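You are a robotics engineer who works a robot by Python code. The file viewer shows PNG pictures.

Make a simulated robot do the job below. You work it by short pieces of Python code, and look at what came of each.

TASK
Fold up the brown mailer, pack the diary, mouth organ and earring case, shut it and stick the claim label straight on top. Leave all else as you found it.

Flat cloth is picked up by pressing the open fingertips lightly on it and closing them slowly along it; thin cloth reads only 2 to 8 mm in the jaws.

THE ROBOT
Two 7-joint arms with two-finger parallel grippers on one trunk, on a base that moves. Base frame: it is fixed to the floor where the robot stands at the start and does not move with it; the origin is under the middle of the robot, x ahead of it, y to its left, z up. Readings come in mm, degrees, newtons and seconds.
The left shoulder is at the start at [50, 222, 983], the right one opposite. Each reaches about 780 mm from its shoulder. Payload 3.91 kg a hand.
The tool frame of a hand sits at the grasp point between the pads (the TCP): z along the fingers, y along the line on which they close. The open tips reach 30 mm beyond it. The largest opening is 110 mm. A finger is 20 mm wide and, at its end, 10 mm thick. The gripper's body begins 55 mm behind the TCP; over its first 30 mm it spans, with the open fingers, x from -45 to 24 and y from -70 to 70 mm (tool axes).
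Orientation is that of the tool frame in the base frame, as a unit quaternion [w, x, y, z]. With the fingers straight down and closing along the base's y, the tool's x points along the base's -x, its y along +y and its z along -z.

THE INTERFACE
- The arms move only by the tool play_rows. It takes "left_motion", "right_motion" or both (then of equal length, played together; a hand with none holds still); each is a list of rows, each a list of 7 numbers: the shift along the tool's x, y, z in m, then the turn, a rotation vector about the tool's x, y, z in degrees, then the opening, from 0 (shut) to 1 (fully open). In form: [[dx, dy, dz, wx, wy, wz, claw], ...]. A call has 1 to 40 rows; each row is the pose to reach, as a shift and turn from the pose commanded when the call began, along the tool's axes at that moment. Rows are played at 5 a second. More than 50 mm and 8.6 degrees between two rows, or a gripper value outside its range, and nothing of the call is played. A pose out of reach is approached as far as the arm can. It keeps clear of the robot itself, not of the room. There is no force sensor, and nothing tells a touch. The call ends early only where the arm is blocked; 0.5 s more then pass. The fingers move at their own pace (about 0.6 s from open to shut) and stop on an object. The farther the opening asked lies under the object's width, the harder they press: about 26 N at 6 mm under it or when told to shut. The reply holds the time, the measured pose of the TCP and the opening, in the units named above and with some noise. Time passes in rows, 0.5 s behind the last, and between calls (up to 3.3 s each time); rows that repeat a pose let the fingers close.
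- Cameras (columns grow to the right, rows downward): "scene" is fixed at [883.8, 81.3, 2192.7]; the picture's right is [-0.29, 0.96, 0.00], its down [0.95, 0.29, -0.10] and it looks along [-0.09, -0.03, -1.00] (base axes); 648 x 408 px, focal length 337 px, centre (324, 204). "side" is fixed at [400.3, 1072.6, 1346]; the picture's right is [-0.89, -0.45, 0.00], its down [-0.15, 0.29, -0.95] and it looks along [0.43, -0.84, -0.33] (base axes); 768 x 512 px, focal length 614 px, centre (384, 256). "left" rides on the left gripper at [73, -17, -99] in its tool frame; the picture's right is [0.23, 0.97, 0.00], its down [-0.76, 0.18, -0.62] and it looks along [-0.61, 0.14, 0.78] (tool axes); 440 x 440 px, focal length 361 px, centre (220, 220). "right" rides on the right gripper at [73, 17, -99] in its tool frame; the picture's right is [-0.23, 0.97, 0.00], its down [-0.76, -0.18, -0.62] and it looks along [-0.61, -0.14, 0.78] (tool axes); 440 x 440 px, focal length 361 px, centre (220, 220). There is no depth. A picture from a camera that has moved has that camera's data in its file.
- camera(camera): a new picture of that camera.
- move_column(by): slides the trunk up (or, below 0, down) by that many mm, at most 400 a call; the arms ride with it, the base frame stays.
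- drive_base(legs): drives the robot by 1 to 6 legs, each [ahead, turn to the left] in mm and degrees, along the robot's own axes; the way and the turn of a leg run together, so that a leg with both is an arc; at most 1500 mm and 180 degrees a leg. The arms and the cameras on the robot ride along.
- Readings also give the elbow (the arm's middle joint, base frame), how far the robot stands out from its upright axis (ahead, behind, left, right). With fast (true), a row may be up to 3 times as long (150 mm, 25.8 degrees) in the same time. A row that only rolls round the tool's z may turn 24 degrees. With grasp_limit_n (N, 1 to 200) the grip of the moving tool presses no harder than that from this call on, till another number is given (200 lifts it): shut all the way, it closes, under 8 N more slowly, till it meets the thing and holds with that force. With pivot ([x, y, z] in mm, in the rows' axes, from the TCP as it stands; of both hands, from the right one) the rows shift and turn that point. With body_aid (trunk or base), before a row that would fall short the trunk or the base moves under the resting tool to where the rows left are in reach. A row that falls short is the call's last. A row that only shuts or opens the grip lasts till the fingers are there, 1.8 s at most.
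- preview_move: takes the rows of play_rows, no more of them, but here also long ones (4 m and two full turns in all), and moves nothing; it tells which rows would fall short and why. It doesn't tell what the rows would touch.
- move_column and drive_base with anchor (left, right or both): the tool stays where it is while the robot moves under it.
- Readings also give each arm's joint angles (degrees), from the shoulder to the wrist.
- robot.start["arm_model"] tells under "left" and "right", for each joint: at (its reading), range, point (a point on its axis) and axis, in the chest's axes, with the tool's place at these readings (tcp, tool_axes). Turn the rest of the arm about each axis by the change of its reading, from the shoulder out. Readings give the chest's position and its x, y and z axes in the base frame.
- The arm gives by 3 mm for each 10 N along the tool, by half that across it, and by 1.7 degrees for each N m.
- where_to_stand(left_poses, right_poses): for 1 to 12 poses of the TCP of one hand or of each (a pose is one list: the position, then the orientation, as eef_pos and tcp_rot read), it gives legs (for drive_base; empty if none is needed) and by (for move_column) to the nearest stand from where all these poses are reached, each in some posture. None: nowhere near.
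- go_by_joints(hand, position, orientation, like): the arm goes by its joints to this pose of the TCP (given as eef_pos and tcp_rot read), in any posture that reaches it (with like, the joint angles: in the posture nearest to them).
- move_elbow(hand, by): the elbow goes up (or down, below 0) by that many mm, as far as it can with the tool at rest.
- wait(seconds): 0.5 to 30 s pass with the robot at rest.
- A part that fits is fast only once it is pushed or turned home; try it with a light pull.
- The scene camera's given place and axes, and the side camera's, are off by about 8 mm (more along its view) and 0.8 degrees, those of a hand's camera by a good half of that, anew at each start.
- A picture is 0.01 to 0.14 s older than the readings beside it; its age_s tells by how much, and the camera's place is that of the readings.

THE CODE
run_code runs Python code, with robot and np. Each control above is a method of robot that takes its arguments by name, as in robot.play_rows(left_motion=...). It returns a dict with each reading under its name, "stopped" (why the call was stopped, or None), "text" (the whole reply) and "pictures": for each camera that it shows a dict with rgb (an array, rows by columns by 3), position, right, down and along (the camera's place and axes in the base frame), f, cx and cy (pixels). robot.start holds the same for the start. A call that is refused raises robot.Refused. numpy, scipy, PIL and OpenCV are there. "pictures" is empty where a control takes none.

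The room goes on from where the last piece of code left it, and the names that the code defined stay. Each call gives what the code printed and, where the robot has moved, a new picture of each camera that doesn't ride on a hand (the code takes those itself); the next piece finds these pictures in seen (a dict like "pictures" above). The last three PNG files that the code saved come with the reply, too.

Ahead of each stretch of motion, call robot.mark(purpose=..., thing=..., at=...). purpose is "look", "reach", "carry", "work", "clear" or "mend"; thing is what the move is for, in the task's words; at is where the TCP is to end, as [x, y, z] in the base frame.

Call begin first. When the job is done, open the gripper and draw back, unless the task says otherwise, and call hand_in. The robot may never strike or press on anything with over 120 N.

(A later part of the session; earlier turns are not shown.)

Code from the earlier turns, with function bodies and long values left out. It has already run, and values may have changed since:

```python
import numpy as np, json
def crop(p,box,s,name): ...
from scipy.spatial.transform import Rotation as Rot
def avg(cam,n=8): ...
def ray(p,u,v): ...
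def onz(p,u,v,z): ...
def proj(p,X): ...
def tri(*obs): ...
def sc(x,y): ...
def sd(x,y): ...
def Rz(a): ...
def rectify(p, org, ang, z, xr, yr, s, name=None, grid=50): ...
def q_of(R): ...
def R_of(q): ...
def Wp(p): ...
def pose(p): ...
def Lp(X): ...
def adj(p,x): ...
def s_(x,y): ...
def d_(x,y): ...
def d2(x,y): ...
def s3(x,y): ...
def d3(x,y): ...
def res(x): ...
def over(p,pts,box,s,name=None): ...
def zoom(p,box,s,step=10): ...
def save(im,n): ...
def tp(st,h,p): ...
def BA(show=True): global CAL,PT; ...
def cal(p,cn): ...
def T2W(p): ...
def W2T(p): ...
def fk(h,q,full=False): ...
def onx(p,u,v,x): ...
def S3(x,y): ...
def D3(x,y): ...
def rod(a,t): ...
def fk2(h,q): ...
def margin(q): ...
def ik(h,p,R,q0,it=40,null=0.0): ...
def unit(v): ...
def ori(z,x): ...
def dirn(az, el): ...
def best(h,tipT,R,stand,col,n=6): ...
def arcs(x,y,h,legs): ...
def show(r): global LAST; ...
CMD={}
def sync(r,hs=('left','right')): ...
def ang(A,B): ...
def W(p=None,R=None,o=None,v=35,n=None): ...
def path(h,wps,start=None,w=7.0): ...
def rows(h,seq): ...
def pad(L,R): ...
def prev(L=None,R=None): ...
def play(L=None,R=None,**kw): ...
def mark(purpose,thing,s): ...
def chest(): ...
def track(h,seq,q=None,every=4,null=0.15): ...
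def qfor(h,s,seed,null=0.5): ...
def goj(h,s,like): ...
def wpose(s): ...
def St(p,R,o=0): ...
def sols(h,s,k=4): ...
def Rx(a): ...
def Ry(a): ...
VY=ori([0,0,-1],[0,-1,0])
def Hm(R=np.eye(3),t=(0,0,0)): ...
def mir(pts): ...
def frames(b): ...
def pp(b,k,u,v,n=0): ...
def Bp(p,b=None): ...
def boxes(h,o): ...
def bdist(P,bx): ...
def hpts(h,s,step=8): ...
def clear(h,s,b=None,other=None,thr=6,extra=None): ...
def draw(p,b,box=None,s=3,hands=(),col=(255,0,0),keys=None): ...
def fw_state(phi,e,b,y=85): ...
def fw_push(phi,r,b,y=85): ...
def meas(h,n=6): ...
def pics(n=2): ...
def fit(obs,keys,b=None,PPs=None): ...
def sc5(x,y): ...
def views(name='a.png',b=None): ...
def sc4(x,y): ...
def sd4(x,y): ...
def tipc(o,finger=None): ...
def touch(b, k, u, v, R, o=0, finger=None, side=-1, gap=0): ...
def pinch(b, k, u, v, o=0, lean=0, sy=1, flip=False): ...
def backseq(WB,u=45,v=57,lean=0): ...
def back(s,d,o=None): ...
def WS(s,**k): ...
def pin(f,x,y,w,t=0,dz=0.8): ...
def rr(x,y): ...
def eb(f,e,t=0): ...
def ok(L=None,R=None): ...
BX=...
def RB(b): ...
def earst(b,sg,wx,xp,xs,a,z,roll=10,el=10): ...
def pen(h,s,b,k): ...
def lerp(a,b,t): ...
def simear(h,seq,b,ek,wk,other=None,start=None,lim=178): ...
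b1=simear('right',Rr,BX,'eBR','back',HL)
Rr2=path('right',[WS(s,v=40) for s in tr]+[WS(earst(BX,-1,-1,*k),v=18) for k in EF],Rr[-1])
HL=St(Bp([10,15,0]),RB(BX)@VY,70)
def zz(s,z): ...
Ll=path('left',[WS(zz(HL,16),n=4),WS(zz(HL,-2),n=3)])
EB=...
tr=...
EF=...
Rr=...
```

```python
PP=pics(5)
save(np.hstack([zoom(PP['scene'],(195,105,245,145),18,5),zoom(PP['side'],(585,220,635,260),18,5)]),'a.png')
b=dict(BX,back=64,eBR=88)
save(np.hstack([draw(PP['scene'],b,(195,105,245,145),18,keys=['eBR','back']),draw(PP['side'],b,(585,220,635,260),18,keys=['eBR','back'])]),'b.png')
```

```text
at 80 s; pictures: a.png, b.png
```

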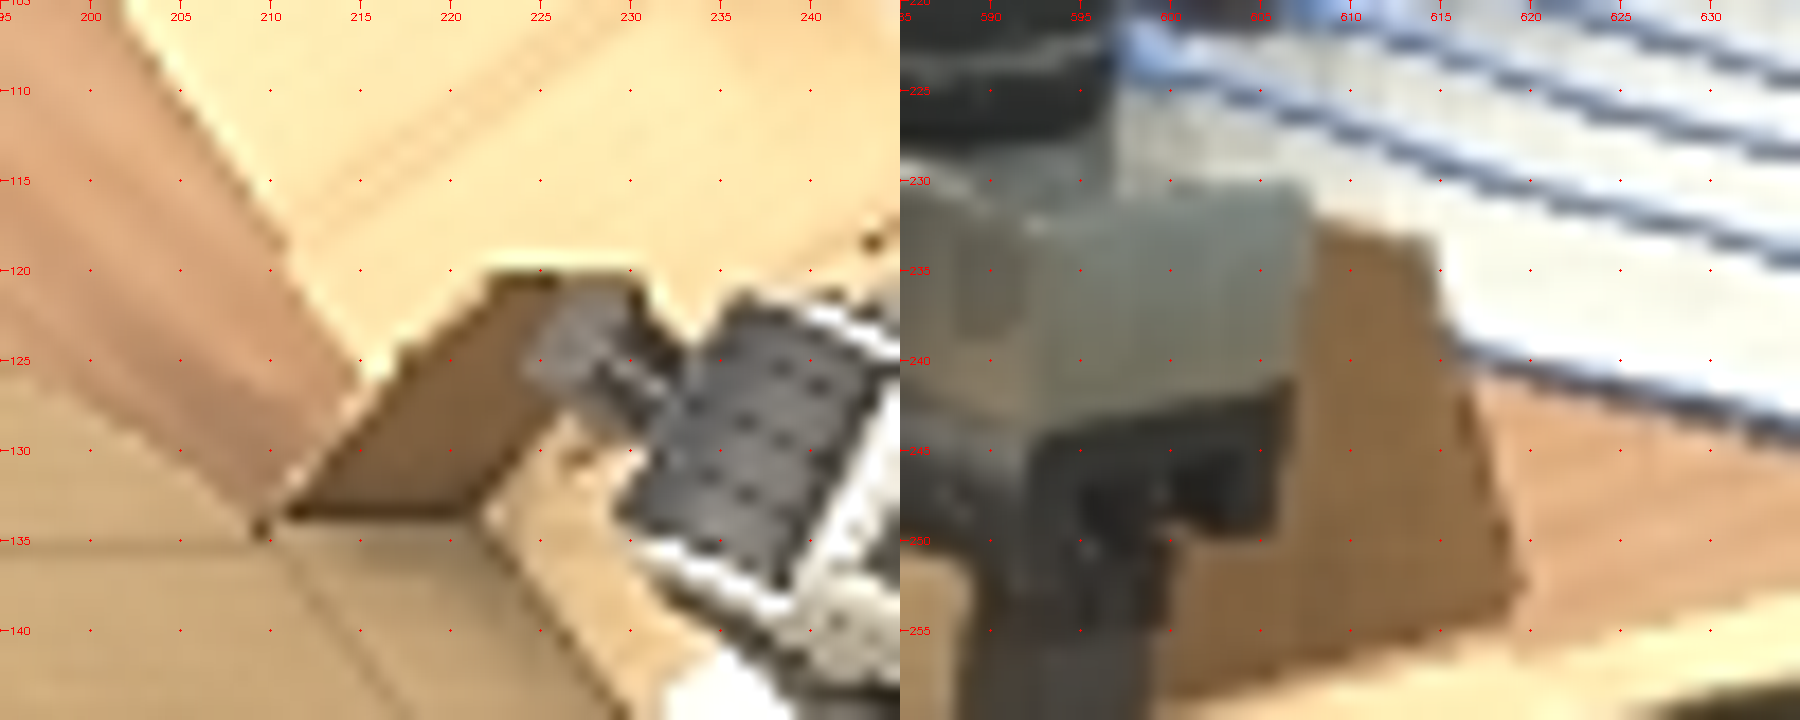

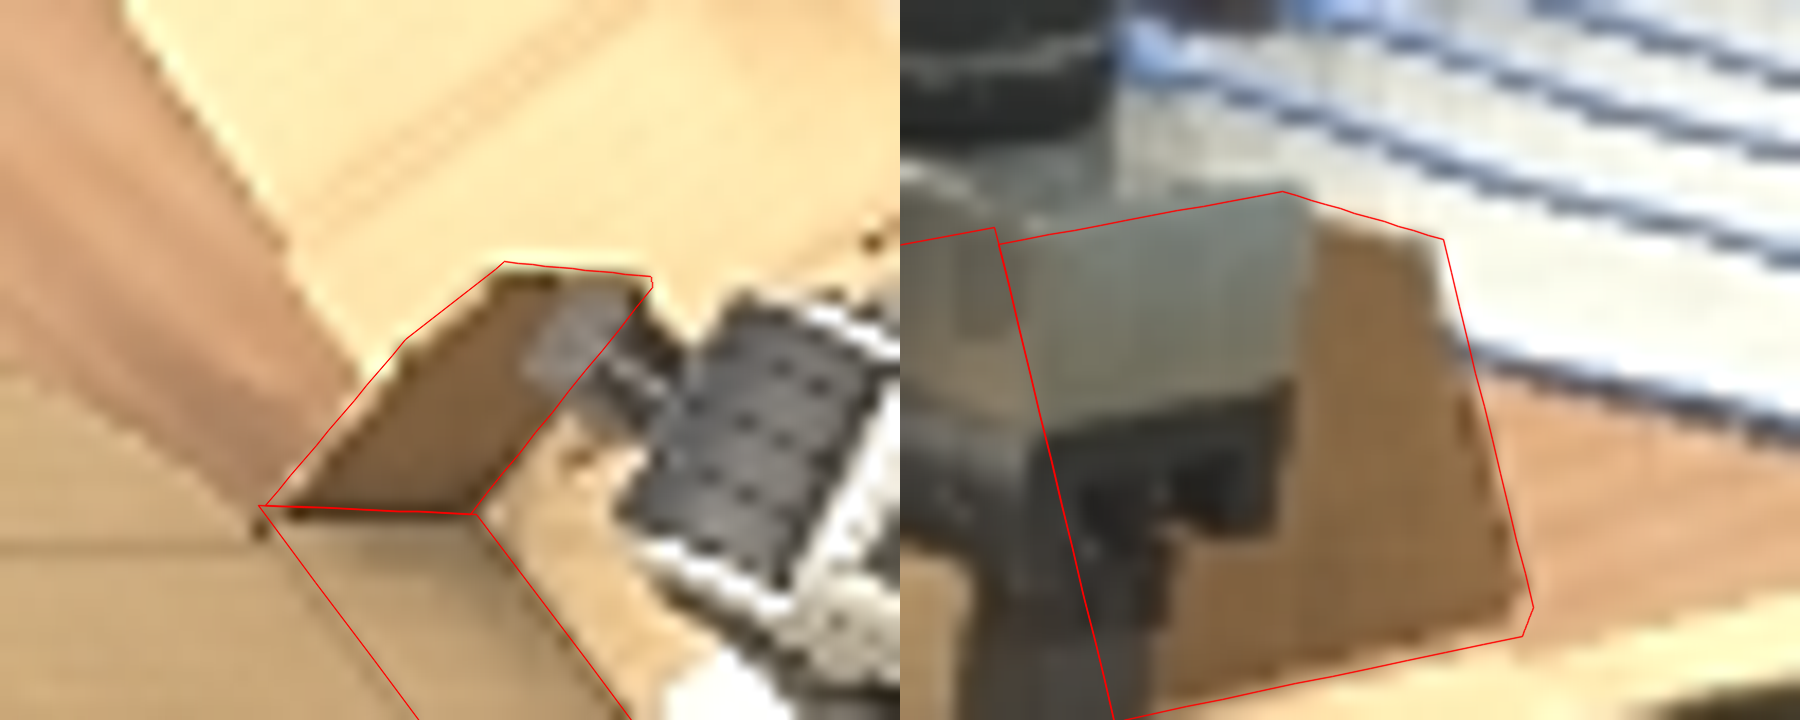

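```python
def moved(s,b0,b1):
    M=frames(b1)['base']@np.linalg.inv(frames(b0)['base']);return St(M[:3,:3]@s['p']+M[:3,3],M[:3,:3]@s['R'],s['o'])
BX.update(back=63,eBR=88)
B1=dict(BX,x=38,y=330,yaw=0)
HL=St(Bp([12,32,0],B1)+[0,0,3],Rx(-28)@VY,70)
c=CMD['right']
Rr=path('right',[W(n=2),WS(moved(c,BX,B1),n=6),W(n=3)])
Ll=path('left',[W(CMD['left']['p']+[0,0,20],n=2),WS(zz(HL,22),n=6),WS(zz(HL,4),n=3)])
ex=[earst(B1,-1,-1,60,104,-22,52,5),earst(B1,-1,-1,54,112,30,58,4),earst(B1,-1,-1,66,100,85,62,-10,20)]
Rr+=path('right',[WS(ex[0],n=2),WS(ex[1],n=3),WS(ex[2],n=3)],Rr[-1])
print(clear('left',HL,B1,thr=12));track('left',Ll);q=track('right',Rr)
def RO(sg,el): return ori([0,-sg*np.cos(np.radians(el)),-np.sin(np.radians(el))],[-1,0,0])
def rollb(b,sg,t1,be,be3=None):
    S='L' if sg>0 else 'R';return dict(b,**{'out'+S:t1,'sp'+S:be,'in'+S:be if be3 is None else be3})
def rollst(b,sg,t1,be,el,x,u=50,sup=None,e=20):
    S='L' if sg>0 else 'R';bb=rollb(b,sg,t1,be);R=RB(b)@RO(sg,el);fi=-sg;v=-sg*x
    if t1+2*be<el+12:
        E=pp(bb,'in'+S,73.5,v,-1.1);return St(E+e*R[:,2]-fi*R[:,1]*9.3,R,0)
    o=0
    if sup is not None:
        M=frames(bb)['out'+S]
        for o in np.arange(110,-1,-0.5):
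            s=touch(bb,'in'+S,u,v,R,o,fi);Q=s['p']+R@[0,-fi*o/2,0]
            if -(Q-M[:3,3])@M[:3,2]<=1.1+sup: break
    return touch(bb,'in'+S,u,v,R,o,fi)
KR=[(-5,0,48,-68,50,None,13),(0,0,48,-68,50,None,21),(20,3,48,-66,50,None,22),(38,10,48,-45,50,None,23),(55,18,48,-15,50,None),(70,26,48,0,50,14),(84,36,52,0,50,0),(89,47,62,0,50,0),(90,60,78,0,50,0),(90,73,88,0,50,0),(90,84,90,0,50,0)]
SR=[rollst(B1,-1,*k) for k in KR]
for k,s in zip(KR,SR): print(k[:3],s['p'],s['o'],clear('right',s,dict(rollb(B1,-1,max(k[0],0),k[1]),front=71,eFR=88),HL,thr=9))
track('right',path('right',[WS(s) for s in SR],Rr[-1]),q)
```

```text
tip+/base:-0 tip-/base:-0 tip+/table:2 tip-/table:2
  left 3 [  85.   24. -113.   97.  -95.   59.  -25.] m 34 e 0.0
  left 7 [  75.   40. -105.  107.  -97.   44.  -25.] m 37 e 0.0
  left 10 [  71.   40. -104.  105.  -99.   44.  -27.] m 39 e 0.0
  right 3 [  10.   56.  -59.  109.  -31.   31. -122.] m 35 e 0.0
  right 7 [  13.   59.  -59.  105.  -32.   44. -122.] m 39 e 0.0
  right 11 [  13.   59.  -57.  105.  -33.   45. -121.] m 39 e 0.0
  right 15 [   9.   65.  -52.  102.  -27.   53. -125.] m 42 e 0.0
  right 18 [  12.   76.  -54.  105.  -29.   53. -108.] m 39 e 0.0
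(-5, 0, 48) [-30.   51.  -26.9] 0 tip+/inR:9 fin+/inR:4 body/table:4
(0, 0, 48) [-30.   55.6 -19.3] 0 tip+/inR:0 fin+/inR:5 body/table:4
(20, 3, 48) [-28.   68.3  40.5] 0 tip+/inR:0 fin+/inR:5
(38, 10, 48) [ -7.  108.6  93. ] 0 tip+/inR:-3 tip-/inR:6 fin+/inR:4
(55, 18, 48) [ 23.  153.8 118.9] 0 tip+/inR:-1 tip-/inR:6
(70, 26, 48) [ 38.  179.9 102.6] 57.0 tip+/inR:0
(84, 36, 52) [ 38.  218.7  85.4] 58.0 tip-/outR:1 tip-/spR:6 tip+/inR:1
(89, 47, 62) [ 38.  227.9  67.1] 59.5 tip-/eFR:8 tip-/outR:1 tip+/inR:2
(90, 60, 78) [ 38.  226.8  53.3] 49.0 tip-/eFR:6 tip-/eBR:8 tip-/outR:1 fin-/outR:6 tip-/spR:7 fin-/spR:7 tip+/inR:2
(90, 73, 88) [ 38.  220.1  40.1] 34.5 tip-/eFR:3 fin-/eFR:9 tip-/eBR:6 tip-/outR:1 fin-/outR:2 fin-/spR:2 tip+/inR:2 fin-/inR:8
(90, 84, 90) [ 38.  211.8  31. ] 18.5 tip-/eFR:2 fin-/eFR:6 tip-/eBR:6 tip-/outR:1 fin-/outR:1 fin-/spR:1 tip+/inR:1 fin+/inR:7 fin-/inR:7
  right 3 [  14.   72.  -53.   98.  -39.   60. -125.] m 46 e 0.0
  right 7 [  14.   70.  -51.   95.  -48.   62. -142.] m 30 e 0.0
  right 11 [  11.   70.  -46.   95.  -56.   61. -156.] m 16 e 0.0
  right 15 [   0.   68.  -33.   99.  -69.   59. -172.] m 0 e 6.1
  right 16 [  -4.   66.  -27.   99.  -73.   60. -172.] m 0 e 12.8
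  right 17 [  -8.   63.  -20.  100.  -77.   63. -172.] m 0 e 17.4
  right 18 [ -11.   60.  -15.  101.  -81.   66. -172.] m 0 e 20.6
  right 19 [ -12.   57.  -11.  101.  -84.   68. -172.] m 0 e 22.6
  right 20 [ -13.   55.   -9.  101.  -86.   70. -172.] m 0 e 23.0
  right 21 [ -14.   55.   -8.  103.  -87.   71. -172.] m 0 e 16.8
  right 23 [ -15.   59.   -2.  113.  -84.   73. -167.] m 5 e 0.0
  right 27 [  16.   54.  -21.  118.  -88.   79. -143.] m 26 e 0.0
  right 31 [  29.   42.  -42.  116. -106.   79. -130.] m 28 e 0.0
  right 35 [  45.   36.  -62.  114. -118.   91. -114.] m 24 e 0.0
  right 38 [  54.   33.  -76.  110. -120.   93. -108.] m 22 e 0.0
at 80 s; pictures: none, as the robot has not moved
```

```python
Ll[-1]=zz(HL,5.0);Ll[-2]=zz(HL,8.0)
if ok(Ll,Rr):
    mark('mend','brown mailer',Rr[-1]);r=play(Ll,Rr)
    BX=dict(B1,front=71,eFR=88);PP=pics();views()
```

```text
preview 19 rows: every row is in reach
TEXT ["left joints allow a turn about the tool's z of: [140.0, -200.0]", "right joints allow a turn about the tool's z of: [290.0, -90.0]"]
left tipT [ 49.7 361.9   9.6] z [0.0, -0.47, -0.88] x [0.0, -0.88, 0.47] open 69.9 q [83, 37, -118, 106, -93, 34, -24]
right tipT [-43.9 119.7  61.2] z [-0.01, 0.94, -0.33] x [0.18, 0.33, 0.93] open 33.1 q [14, 76, -57, 104, -27, 54, -109]
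t 85.1 stopped None chest [-332.3  313.7  387.7] [210.1, -230.8, -22.4] [-450.0, 32.0] [436.0, 293.0, 457.0, 571.0]
 err left [-0.3 -0.1  4.6] 0.3
 err right [ 1.1 -1.8 -0.9] 0.7
at 85 s; pictures: scene, side, a.png, b.png
```

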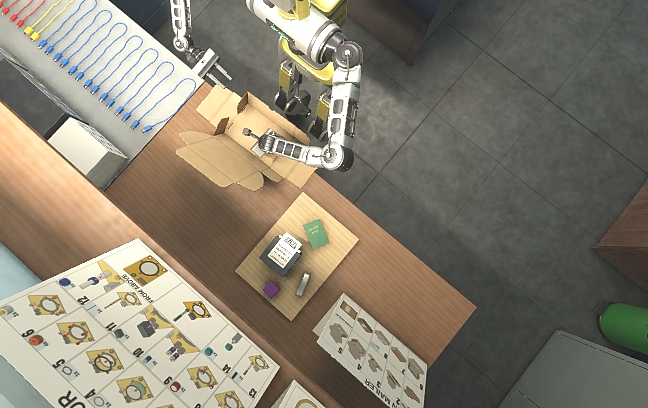

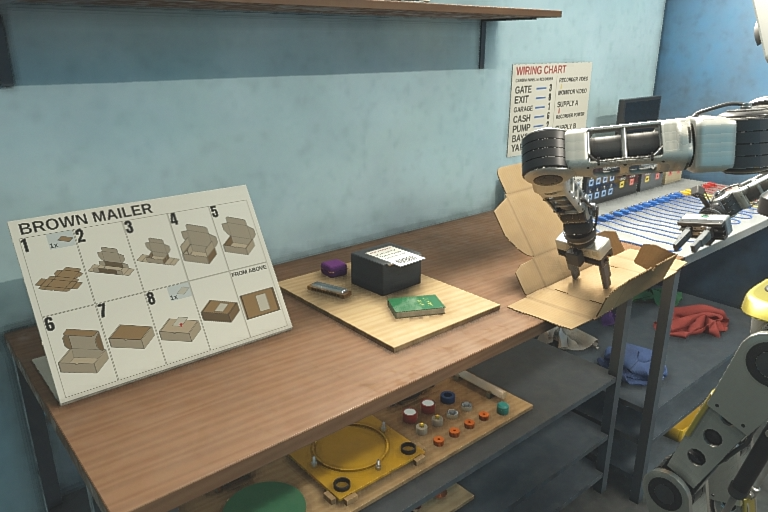

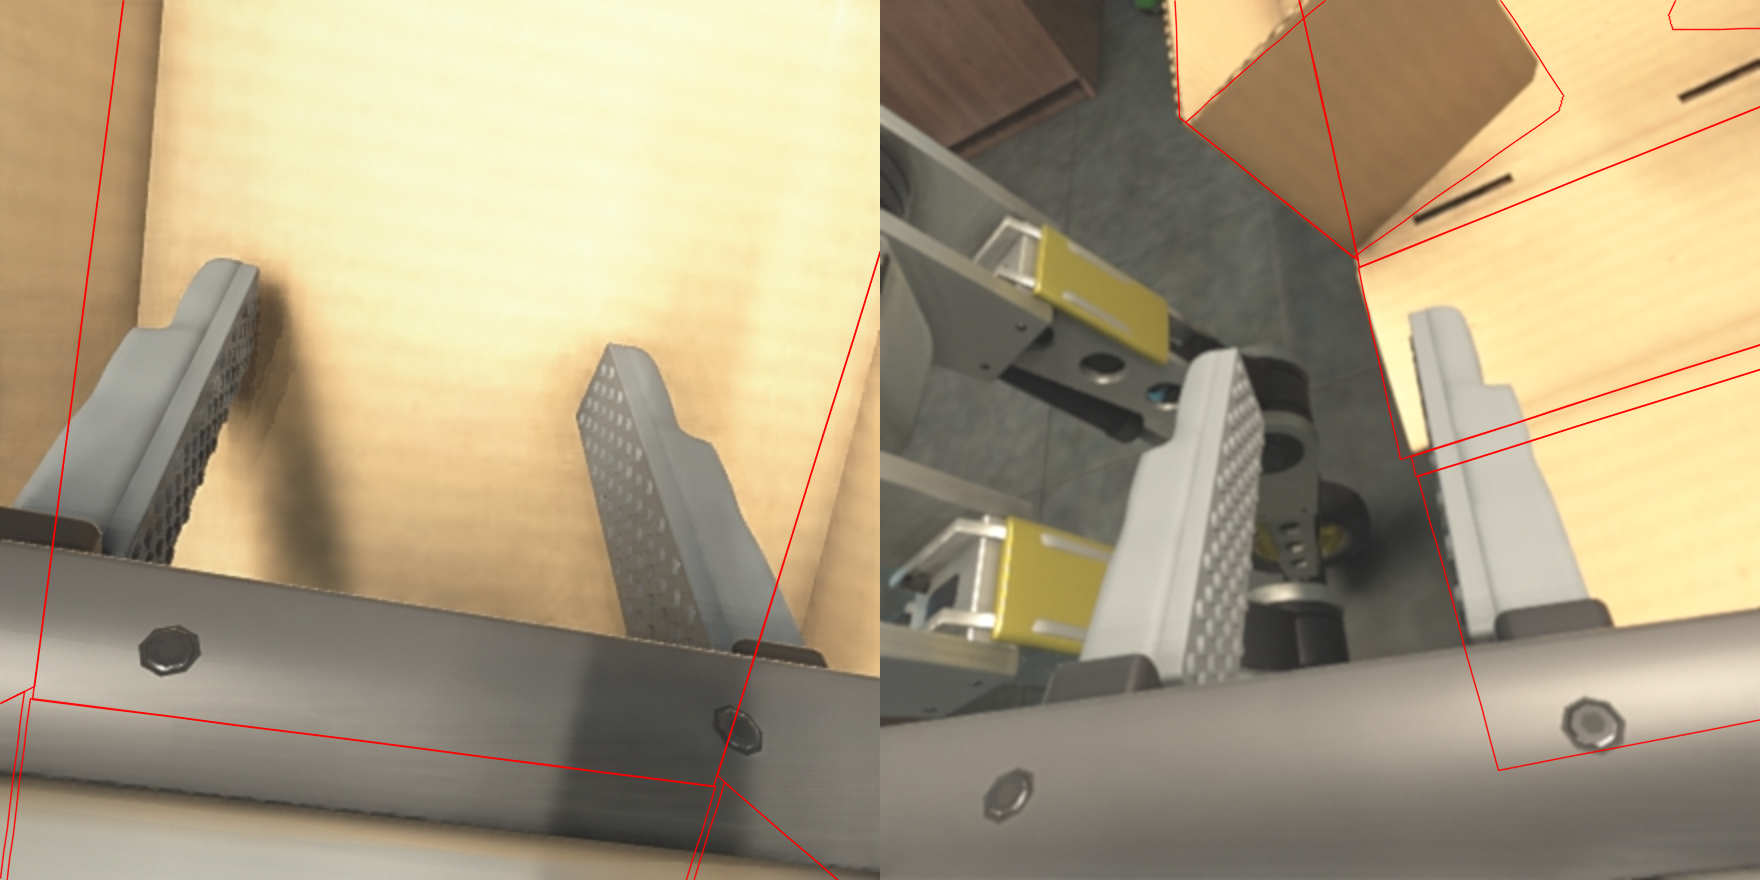

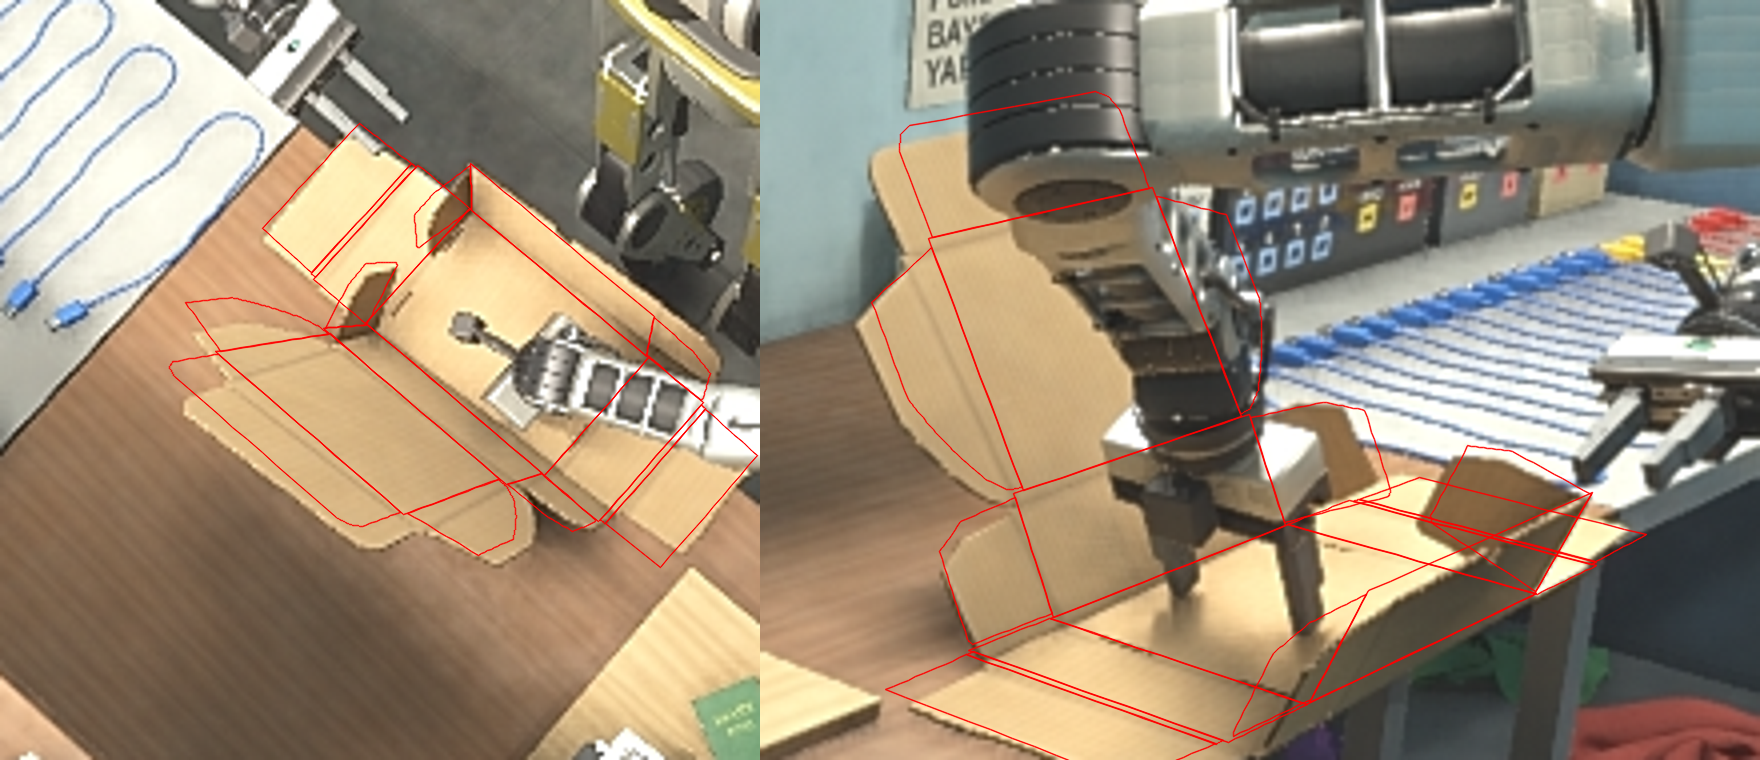

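```python
BX=fit([('right','base',-60.5,-120,*rr(1415,220)),('right','base',-27,-120,*rr(1511,177)),('right','base',27,-120,*rr(1680,99)),('right','outR',75,-82.5,*rr(1411,455)),('right','front',75,123.5,*rr(1180,118)),('right','eFR',77,-6,*rr(1538,62)),
('scene','inR',73.5,76.5,*sc4(264,238)),('scene','inL',73.5,-76.5,*sc4(679,553)),('side','inL',73.5,-76.5,*sd4(907,706)),('side','wL',67,-130,*sd4(856,322)),('scene','wL',67,-130,*sc4(497,566)),('scene','wR',67,130,*sc4(193,332)),('side','eBL',77,-58,*sd4(941,572)),('scene','eBR',77,58,*sc4(377,269)),('side','eBR',77,58,*sd4(1342,405)),('side','eFR',77,-58,*sd4(1452,457))],['x','y','yaw','front','back','lid','eBR','eFR'])
views()
```

```text
{'x': 30.3, 'y': 335.7, 'yaw': 3.1, 'front': 71.4, 'back': 57.5, 'lid': -3.0, 'eBR': 91.7, 'eFR': 97.7} res [-0.9  0.9 -0.1  0.5  1.3  0.3 -0.  -1.5  0.1 -0.9 -0.6  0.1  0.1  0.3  0.8  0.8  0.3  0.   0.1  0.3 -0.2 -0.1 -0.5 -0.3  1.5 -1.3 -1.5  1.8  0.1  0.4  0.8
 -1. ]
at 85 s; pictures: a.png, b.png
```

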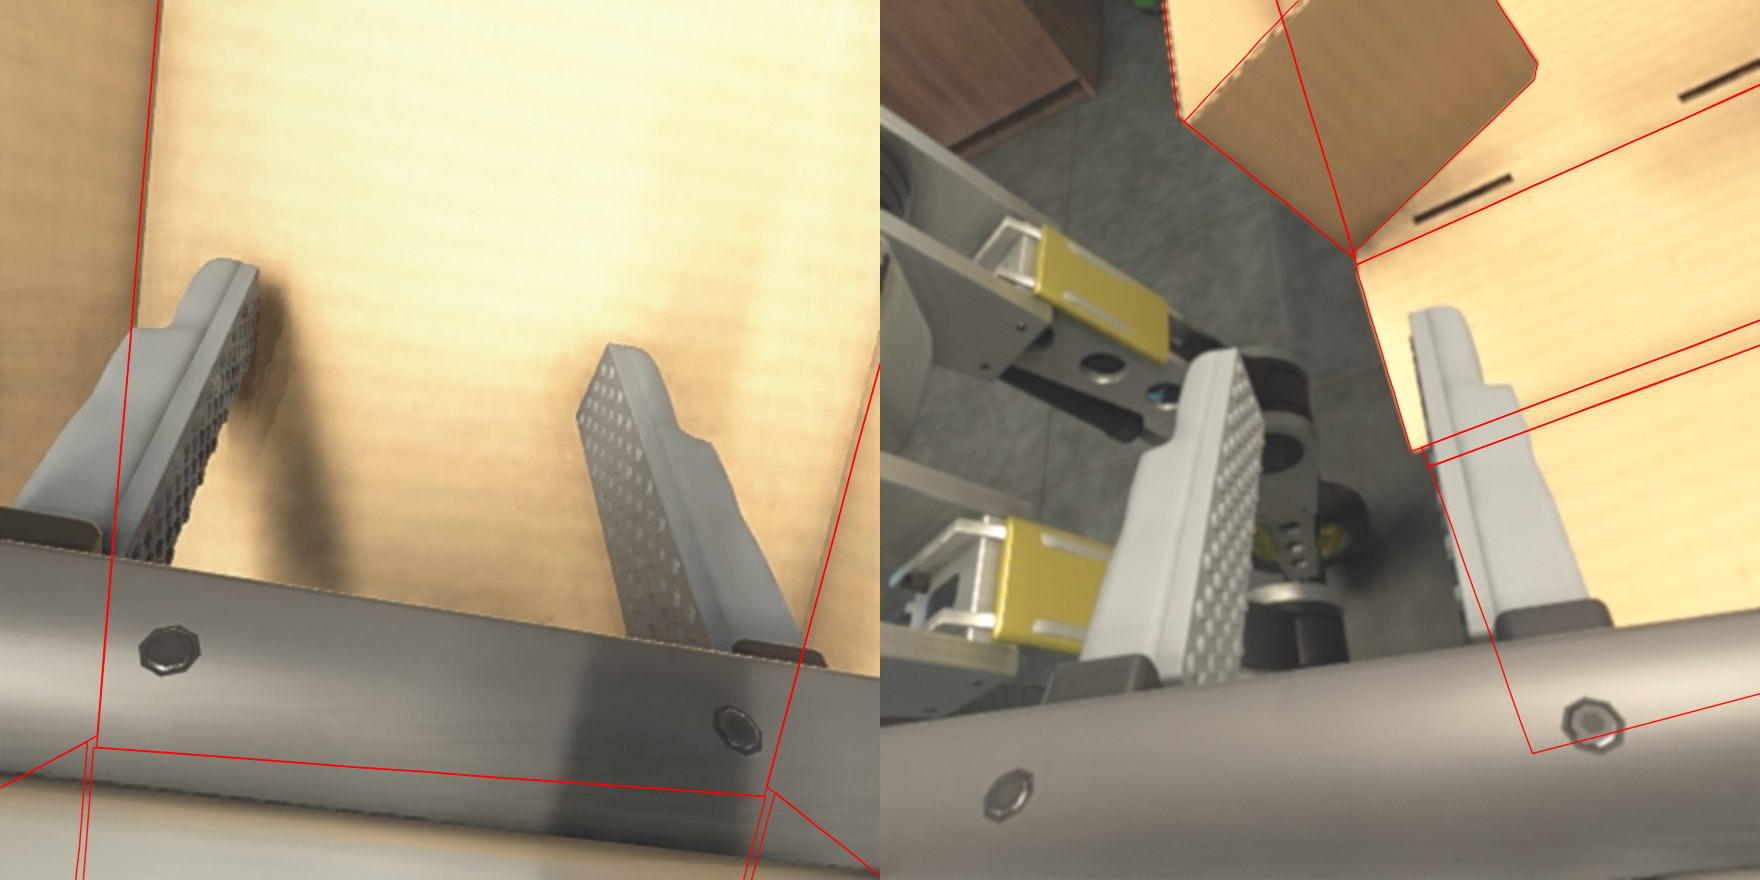

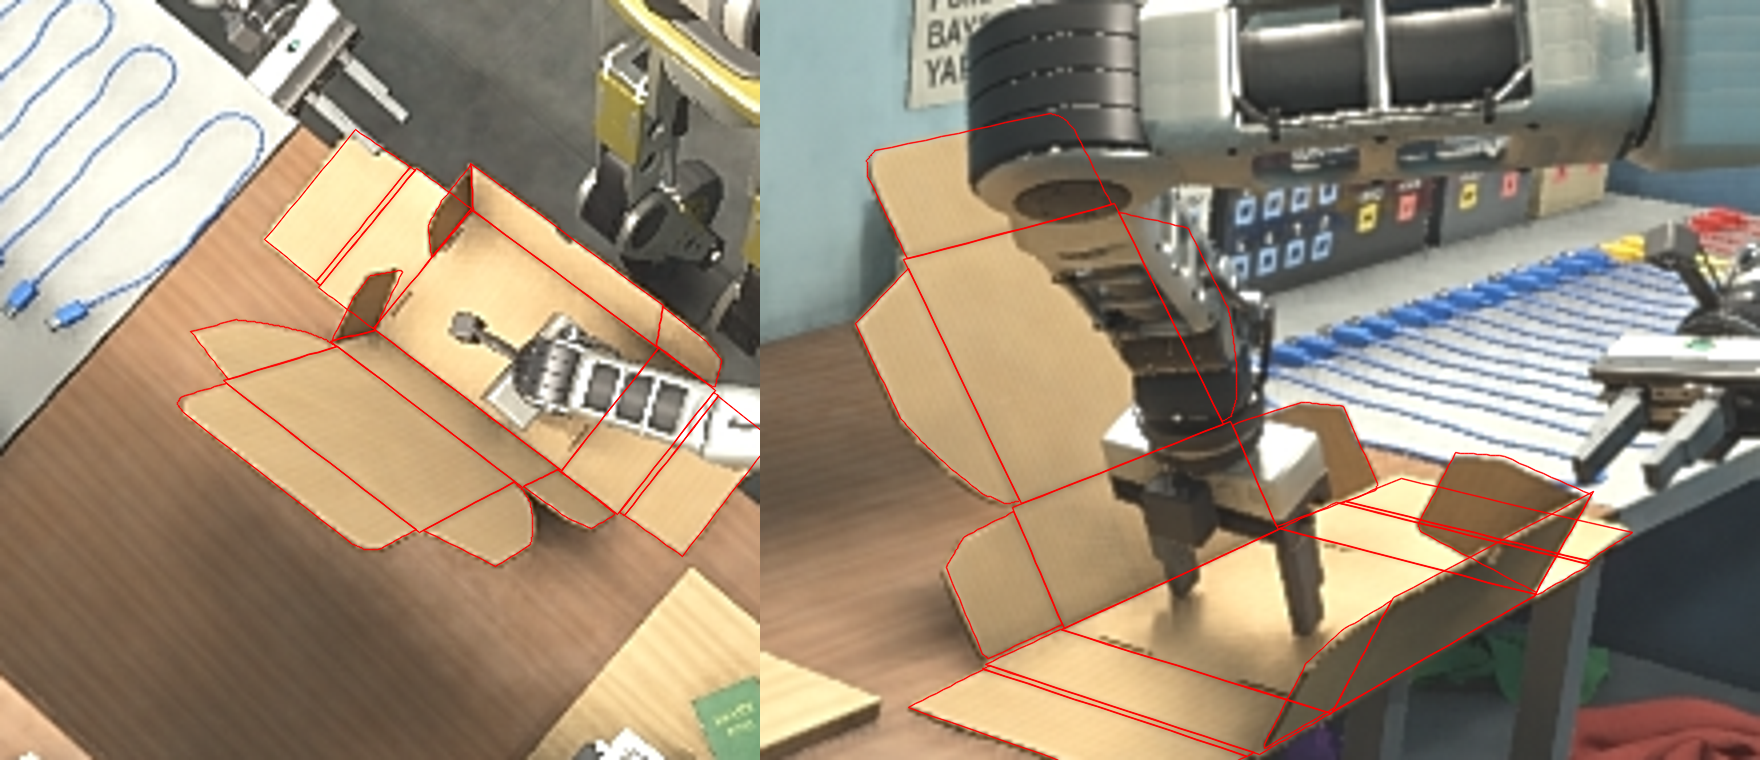

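```python
KR=[(-4,0,52,-70,50,None,14),(0,0,52,-70,50,None,21),(20,3,51,-68,50,None,22),(38,10,50,-48,50,None,22),(55,18,49,-18,50,None),(70,26,48,0,50,14),(84,36,52,0,50,0),(89,47,62,0,50,0),(90,60,78,0,50,0),(90,73,88,0,50,0),(90,84,90,0,50,0)]
SR=[rollst(BX,-1,*k) for k in KR]
pre=St(SR[0]['p']+[-3,-22,6],SR[0]['R'],0)
mid=St([-38,45,45],lerp(CMD['right'],pre,0.65)['R'],0)
A=path('right',[WS(mid),WS(pre)],w=7.5)
Rr=path('right',[WS(mid),WS(pre),WS(SR[0],n=2),WS(SR[1],n=1)]+[WS(s,v=22) for s in SR[2:7]],w=7.5)
for s in Rr[:len(A)+3]: print(s['p'],clear('right',s,BX,thr=9))
print(len(Rr));ok(None,Rr+path('right',[WS(s) for s in SR[7:]],Rr[-1]))
```

```text
[-44.9 110.9  61.9] 
[-44.6 101.   61.4] 
[-44.2  91.6  60.5] 
[-43.6  82.8  59.2] 
[-42.9  74.7  57.7] 
[-42.1  67.3  55.8] 
[-41.2  60.6  53.5] 
[-40.2  54.6  51. ] 
[-39.1  49.4  48.1] 
[-38.  45.  45.] 
[-36.5  40.9  36.9] 
[-35.4  39.   29.6] 
[-34.3  37.   22.2] 
[-33.   35.4  13.7] 
[-31.8  33.7   5.1] 
[-29.4  31.4 -10.1] 
[-27.3  30.6 -19.1] 
[-25.4  40.2 -23.2] body/table:6
34
preview 42 rows: right hand would fall short: row 8, 9, 10 (row 8: joint 7 at its end (1 is at the shoulder); short by 7.0 mm and 4.0 degrees; another posture of the arm reaches the last pose; with body_aid the robot looks for a place from which the rows are in reach)
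at 85 s; pictures: scene, side
```

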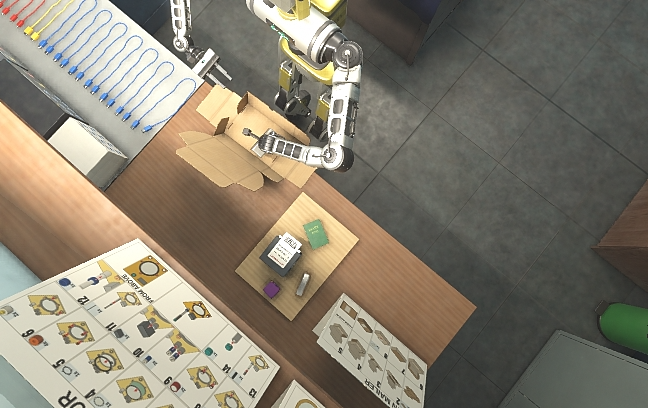

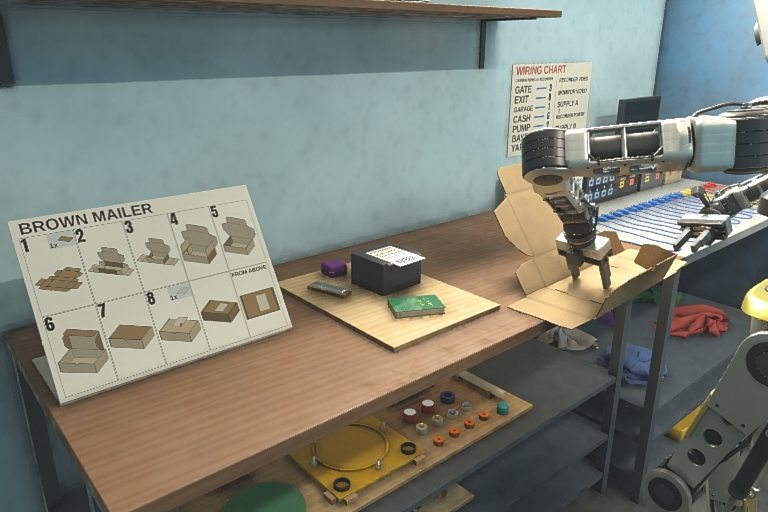

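```python
def RO(sg,el,ro=0):
    z=np.array([0,-sg*np.cos(np.radians(el)),-np.sin(np.radians(el))]);up=np.array([0,-sg*np.sin(np.radians(el)),np.cos(np.radians(el))])
    return ori(z,np.array([-1,0,0])*np.cos(np.radians(ro))+up*np.sin(np.radians(ro)))
def rollst(b,sg,t1,be,el,ro,x,u=50,sup=None,e=20):
    S='L' if sg>0 else 'R';bb=rollb(b,sg,t1,be);R=RB(b)@RO(sg,el,ro);fi=-sg;v=-sg*x
    if t1+2*be<el+12:
        up=RB(b)@RO(sg,el,90)[:,0];d=9*abs(np.cos(np.radians(ro)))+10*abs(np.sin(np.radians(ro)))
        E=pp(bb,'in'+S,73.5,v,-1.1);return St(E+e*R[:,2]-up*d,R,0)
    o=0
    if sup is not None:
        M=frames(bb)['out'+S]
        for o in np.arange(110,-1,-0.5):
            s=touch(bb,'in'+S,u,v,R,o,fi);Q=s['p']+R@[0,-fi*o/2,0]
            if -(Q-M[:3,3])@M[:3,2]<=1.1+sup: break
    return touch(bb,'in'+S,u,v,R,o,fi)
KR=[(-4,0,48,60,-70,50,None,14),(0,0,48,60,-70,50,None,21),(20,3,48,48,-68,50,None,22),(38,10,48,32,-48,50,None,22),(55,18,48,14,-18,50,None),(70,26,48,0,0,50,14),(84,36,52,0,0,50,0),(89,47,62,0,0,50,0),(90,60,78,0,0,50,0),(90,73,88,0,0,50,0),(90,84,90,0,0,50,0)]
SR=[rollst(BX,-1,*k) for k in KR]
for k,s in zip(KR,SR): print(k[:3],s['p'],s['o'],clear('right',s,rollb(BX,-1,max(k[0],0),k[1]),CMD['left'],thr=9))
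pre=St(SR[0]['p']+[-3,-22,8],SR[0]['R'],0)
mid=St([-38,48,42],lerp(CMD['right'],pre,0.7)['R'],0)
A=path('right',[WS(mid),WS(pre)],w=7.5)
Rr=path('right',[WS(mid),WS(pre),WS(SR[0],n=2),WS(SR[1],n=1)]+[WS(s,v=22) for s in SR[2:7]],w=7.5)
for s in Rr[:len(A)+3]: print(s['p'],clear('right',s,BX,thr=9))
print(len(Rr));ok(None,Rr+path('right',[WS(s) for s in SR[7:]],Rr[-1]))
```

```text
(-4, 0, 48) [-24.2  50.9 -27.5] 0 tip+/inR:7 fin+/inR:5 fin+/table:3 motor/table:7
(0, 0, 48) [-24.5  55.1 -21.9] 0 tip+/inR:1 tip-/inR:5 fin+/inR:5 fin-/inR:6 fin+/table:4
(20, 3, 48) [-23.2  67.6  37.7] 0 tip+/inR:1 tip-/inR:7 fin+/inR:5 fin-/inR:7
(38, 10, 48) [ -5.4 108.7  91.4] 0 tip+/inR:-1 tip-/inR:5 fin+/inR:5 fin-/inR:9
(55, 18, 48) [ 21.3 157.1 119. ] 0 tip+/inR:-0 tip-/inR:6
(70, 26, 48) [ 38.5 185.8 102.6] 57.0 tip+/inR:0
(84, 36, 52) [ 36.4 224.6  85.4] 58.0 tip-/outR:1 tip-/spR:6 tip+/inR:1
(89, 47, 62) [ 35.9 233.8  67.1] 59.5 tip-/outR:1 tip+/inR:2
(90, 60, 78) [ 35.9 232.7  53.3] 49.0 tip-/outR:1 fin-/outR:6 tip-/spR:7 fin-/spR:7 tip+/inR:2
(90, 73, 88) [ 36.3 226.   40.1] 34.5 tip-/outR:1 fin-/outR:2 fin-/spR:2 tip+/inR:2 fin-/inR:8
(90, 84, 90) [ 36.8 217.7  31. ] 18.5 tip+/eFR:5 fin+/eFR:8 tip-/outR:1 fin-/outR:1 fin-/spR:1 tip+/inR:1 fin+/inR:7 fin-/inR:7
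[-44.7 103.9  61.3] 
[-43.7  87.8  58.9] 
[-42.2  73.2  54.8] 
[-40.3  59.9  49.2] 
[-38.  48.  42.] 
[-35.3  41.8  26.5] 
[-32.6  35.6  11. ] 
[-27.2  28.9 -19.5] fin+/table:6
[-25.2  38.4 -25.3] fin+/table:4 motor/table:8
[-24.2  50.9 -27.5] tip+/inR:7 fin+/inR:5 fin+/table:3 motor/table:7
26
preview 34 rows: every row is in reach
at 85 s; pictures: scene, side
```

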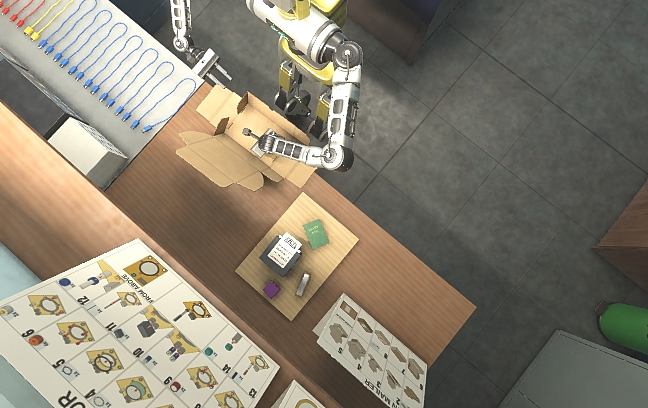

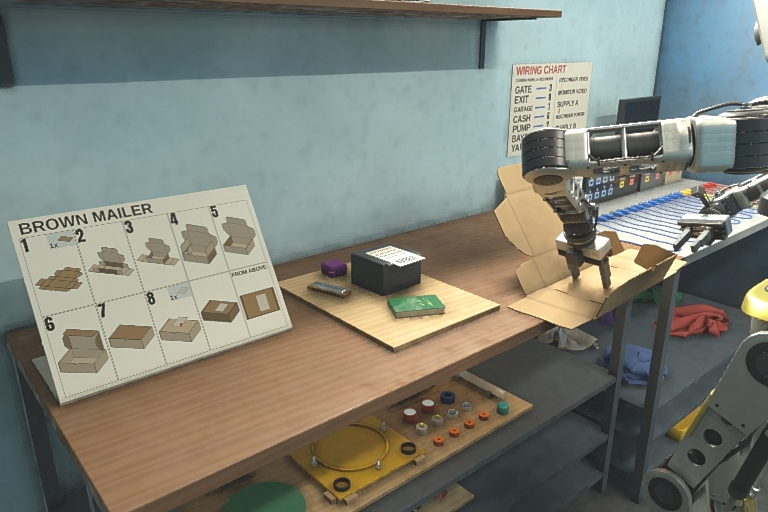

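```python
KR[0]=(-4,0,48,60,-72,50,None,14);KR[1]=(0,0,48,60,-72,50,None,21);KR[2]=(20,3,48,48,-69,50,None,23);KR[3]=(38,10,48,32,-48,50,None,25);KR[4]=(55,18,48,14,-18,45,None)
SR=[rollst(BX,-1,*k) for k in KR]
pre=St(SR[0]['p']+[-3,-22,8],SR[0]['R'],0)
Rr=path('right',[WS(mid),WS(pre),WS(SR[0],n=2),WS(SR[1],n=1)]+[WS(s,v=22) for s in SR[2:5]],w=7.5)
if ok(None,Rr):
    mark('work','brown mailer',Rr[-1]);r=play(None,Rr)
    BX=rollb(BX,-1,55,18);PP=pics();views()
```

```text
preview 21 rows: every row is in reach
TEXT ["right joints allow a turn about the tool's z of: [310.0, -30.0]"]
left tipT [ 50.2 361.8   9.6] z [0.0, -0.47, -0.88] x [0.0, -0.88, 0.47] open 69.8 q [83, 37, -118, 105, -93, 34, -25]
right tipT [ 21.3 154.4 113.5] z [-0.04, 0.67, -0.74] x [-0.98, 0.12, 0.16] open 0.1 q [36, 67, -51, 117, -77, 63, -135]
t 89.8 stopped None chest [-331.3  313.4  392.2] [210.1, -230.8, -22.4] [-450.0, 32.0] [436.0, 293.0, 456.0, 560.0]
 err right [ 0.  -2.6 -0.6] 0.3
at 90 s; pictures: scene, side, a.png, b.png
```

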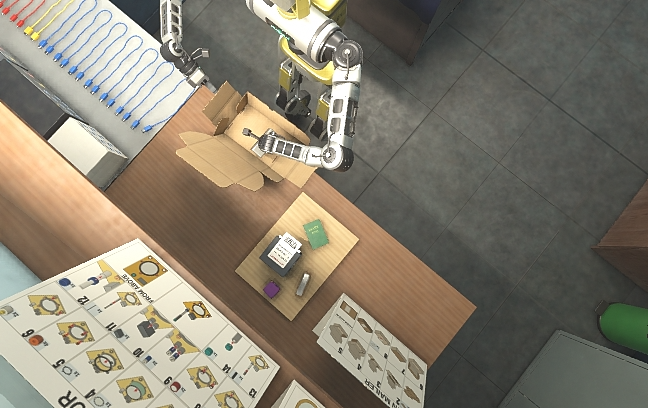

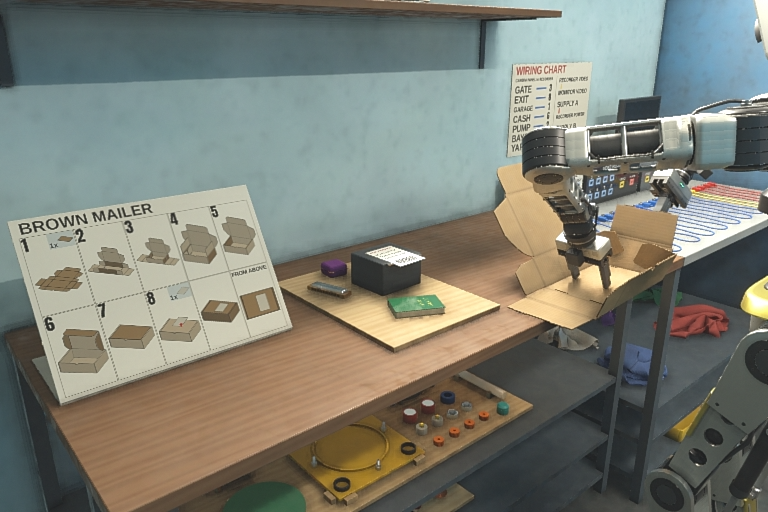

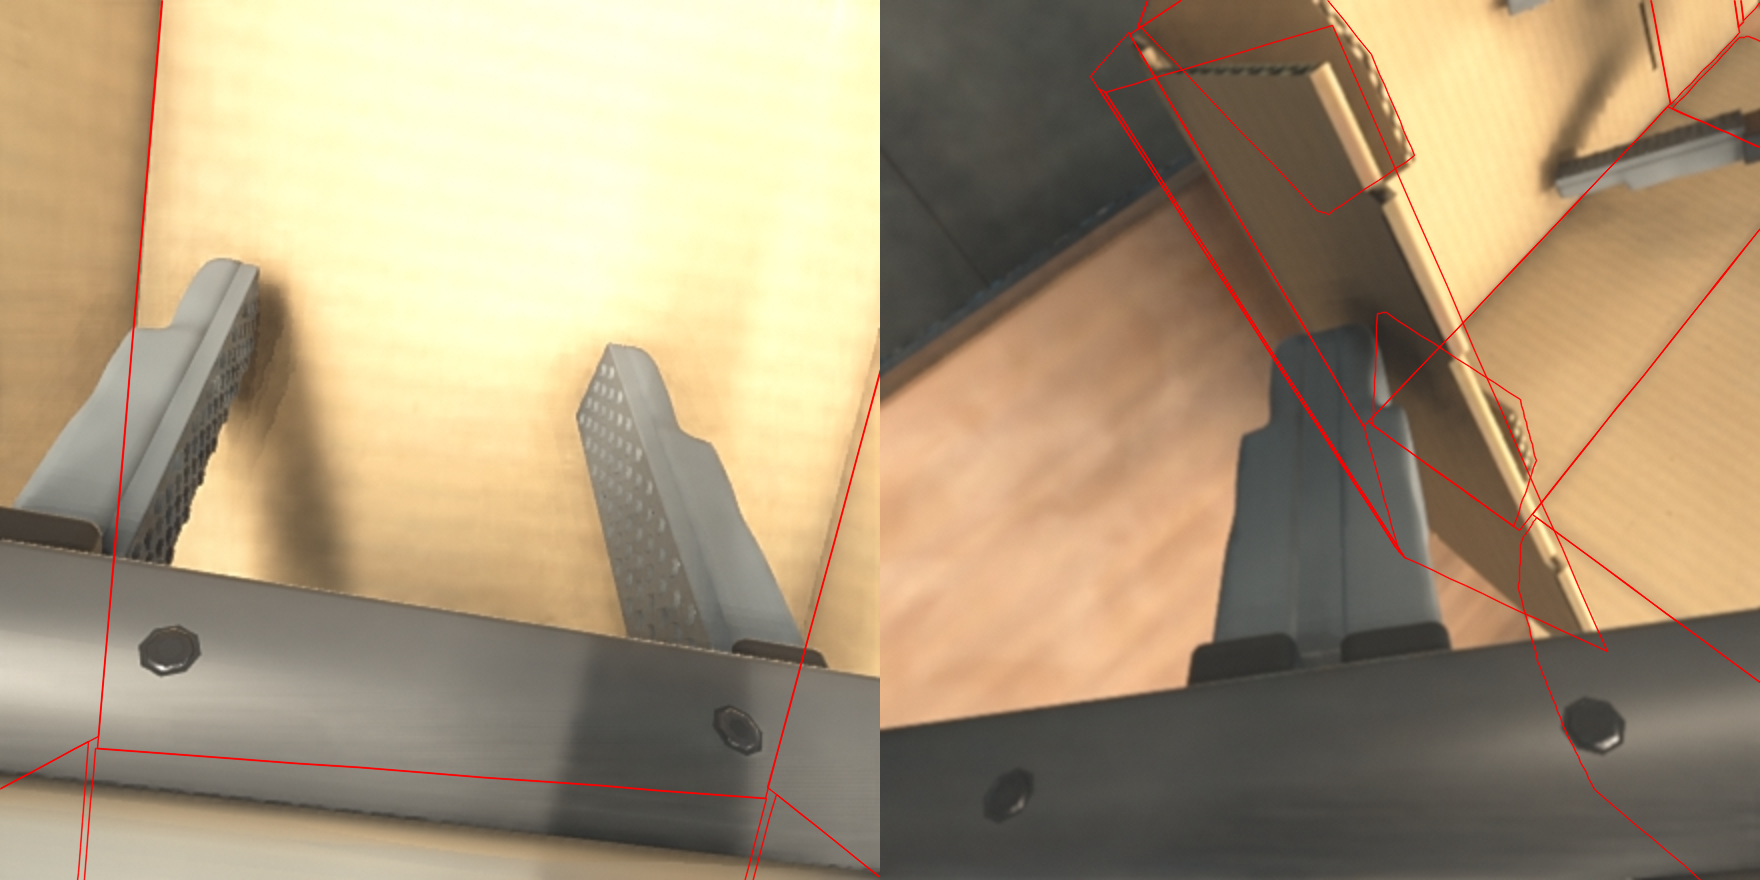

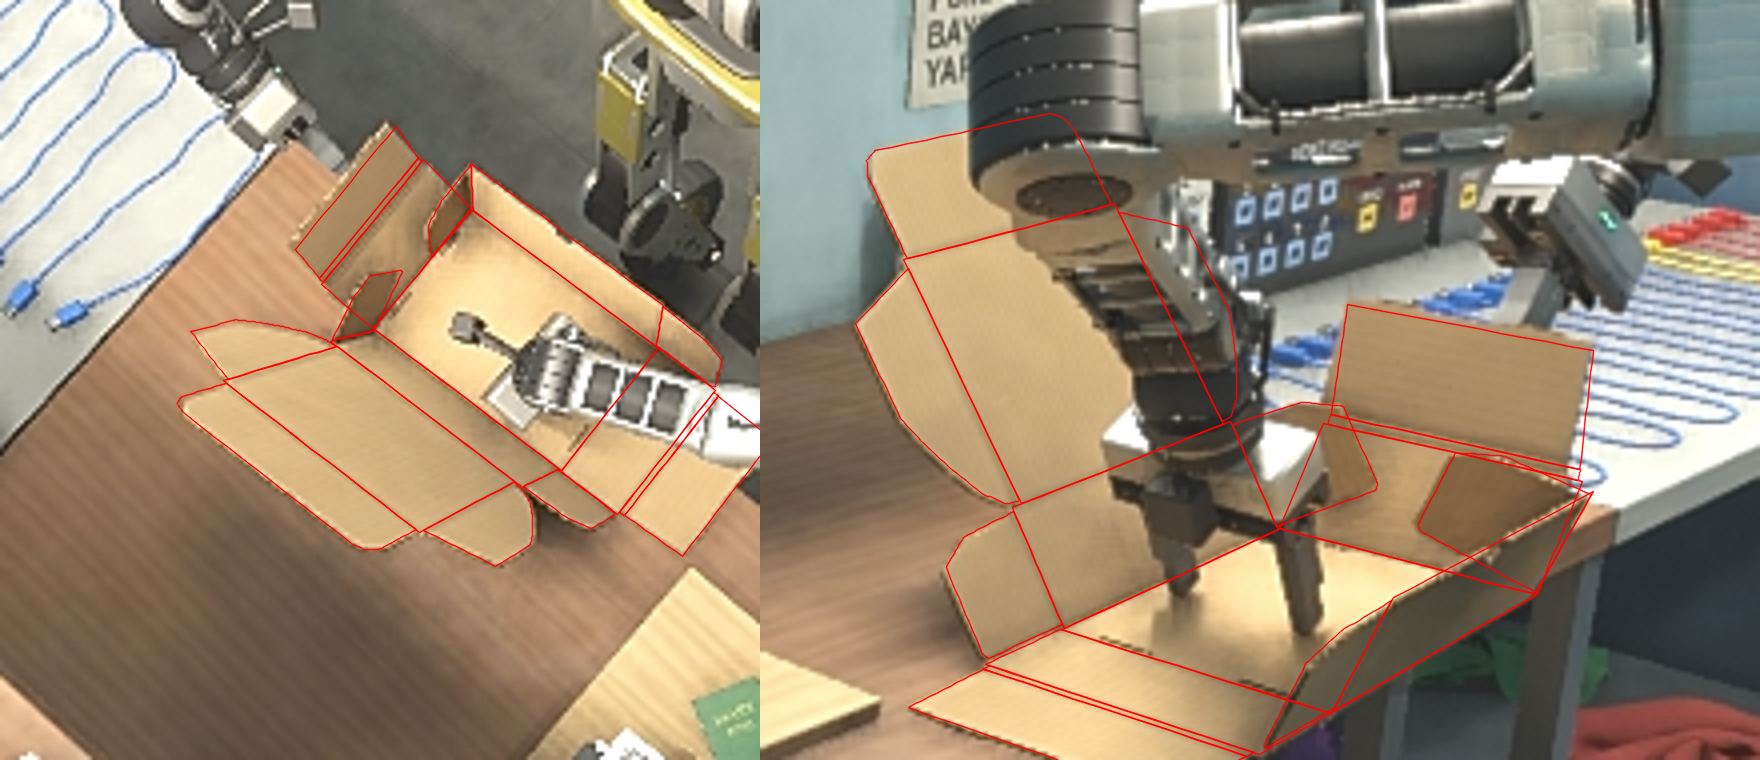

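```python
import inspect
print(BX)
print({h:(CMD[h].p if hasattr(CMD[h],'p') else CMD[h]) for h in CMD})
PP=pics(3)
views()
```

```text
{'x': 30.32751961098189, 'y': 335.717890029755, 'z': 3.6, 'yaw': 3.1207472585396254, 'tilt': 0, 'front': 71.39963116600337, 'back': 57.538426581152116, 'lid': -3.020682785080141, 'flap': 0.0, 'eFL': 0.0, 'eFR': 97.68504806880313, 'eBL': 0.0, 'eBR': 91.72799540451972, 'wL': 0.0, 'wR': 0.0, 'outL': 0.0, 'spL': 0.0, 'inL': 0.0, 'outR': 55, 'spR': 18, 'inR': 18}
{'left': {'p': array([ 50., 362.,   5.]), 'R': array([[ 0. , -1. ,  0. ],
       [-0.9,  0. , -0.5],
       [ 0.5,  0. , -0.9]]), 'o': 70}, 'right': {'p': array([ 21.3, 157. , 114. ]), 'R': array([[-1. ,  0.2, -0. ],
       [ 0.1,  0.7,  0.7],
       [ 0.2,  0.6, -0.7]]), 'o': np.float64(0.0)}}
at 90 s; pictures: a.png, b.png
```

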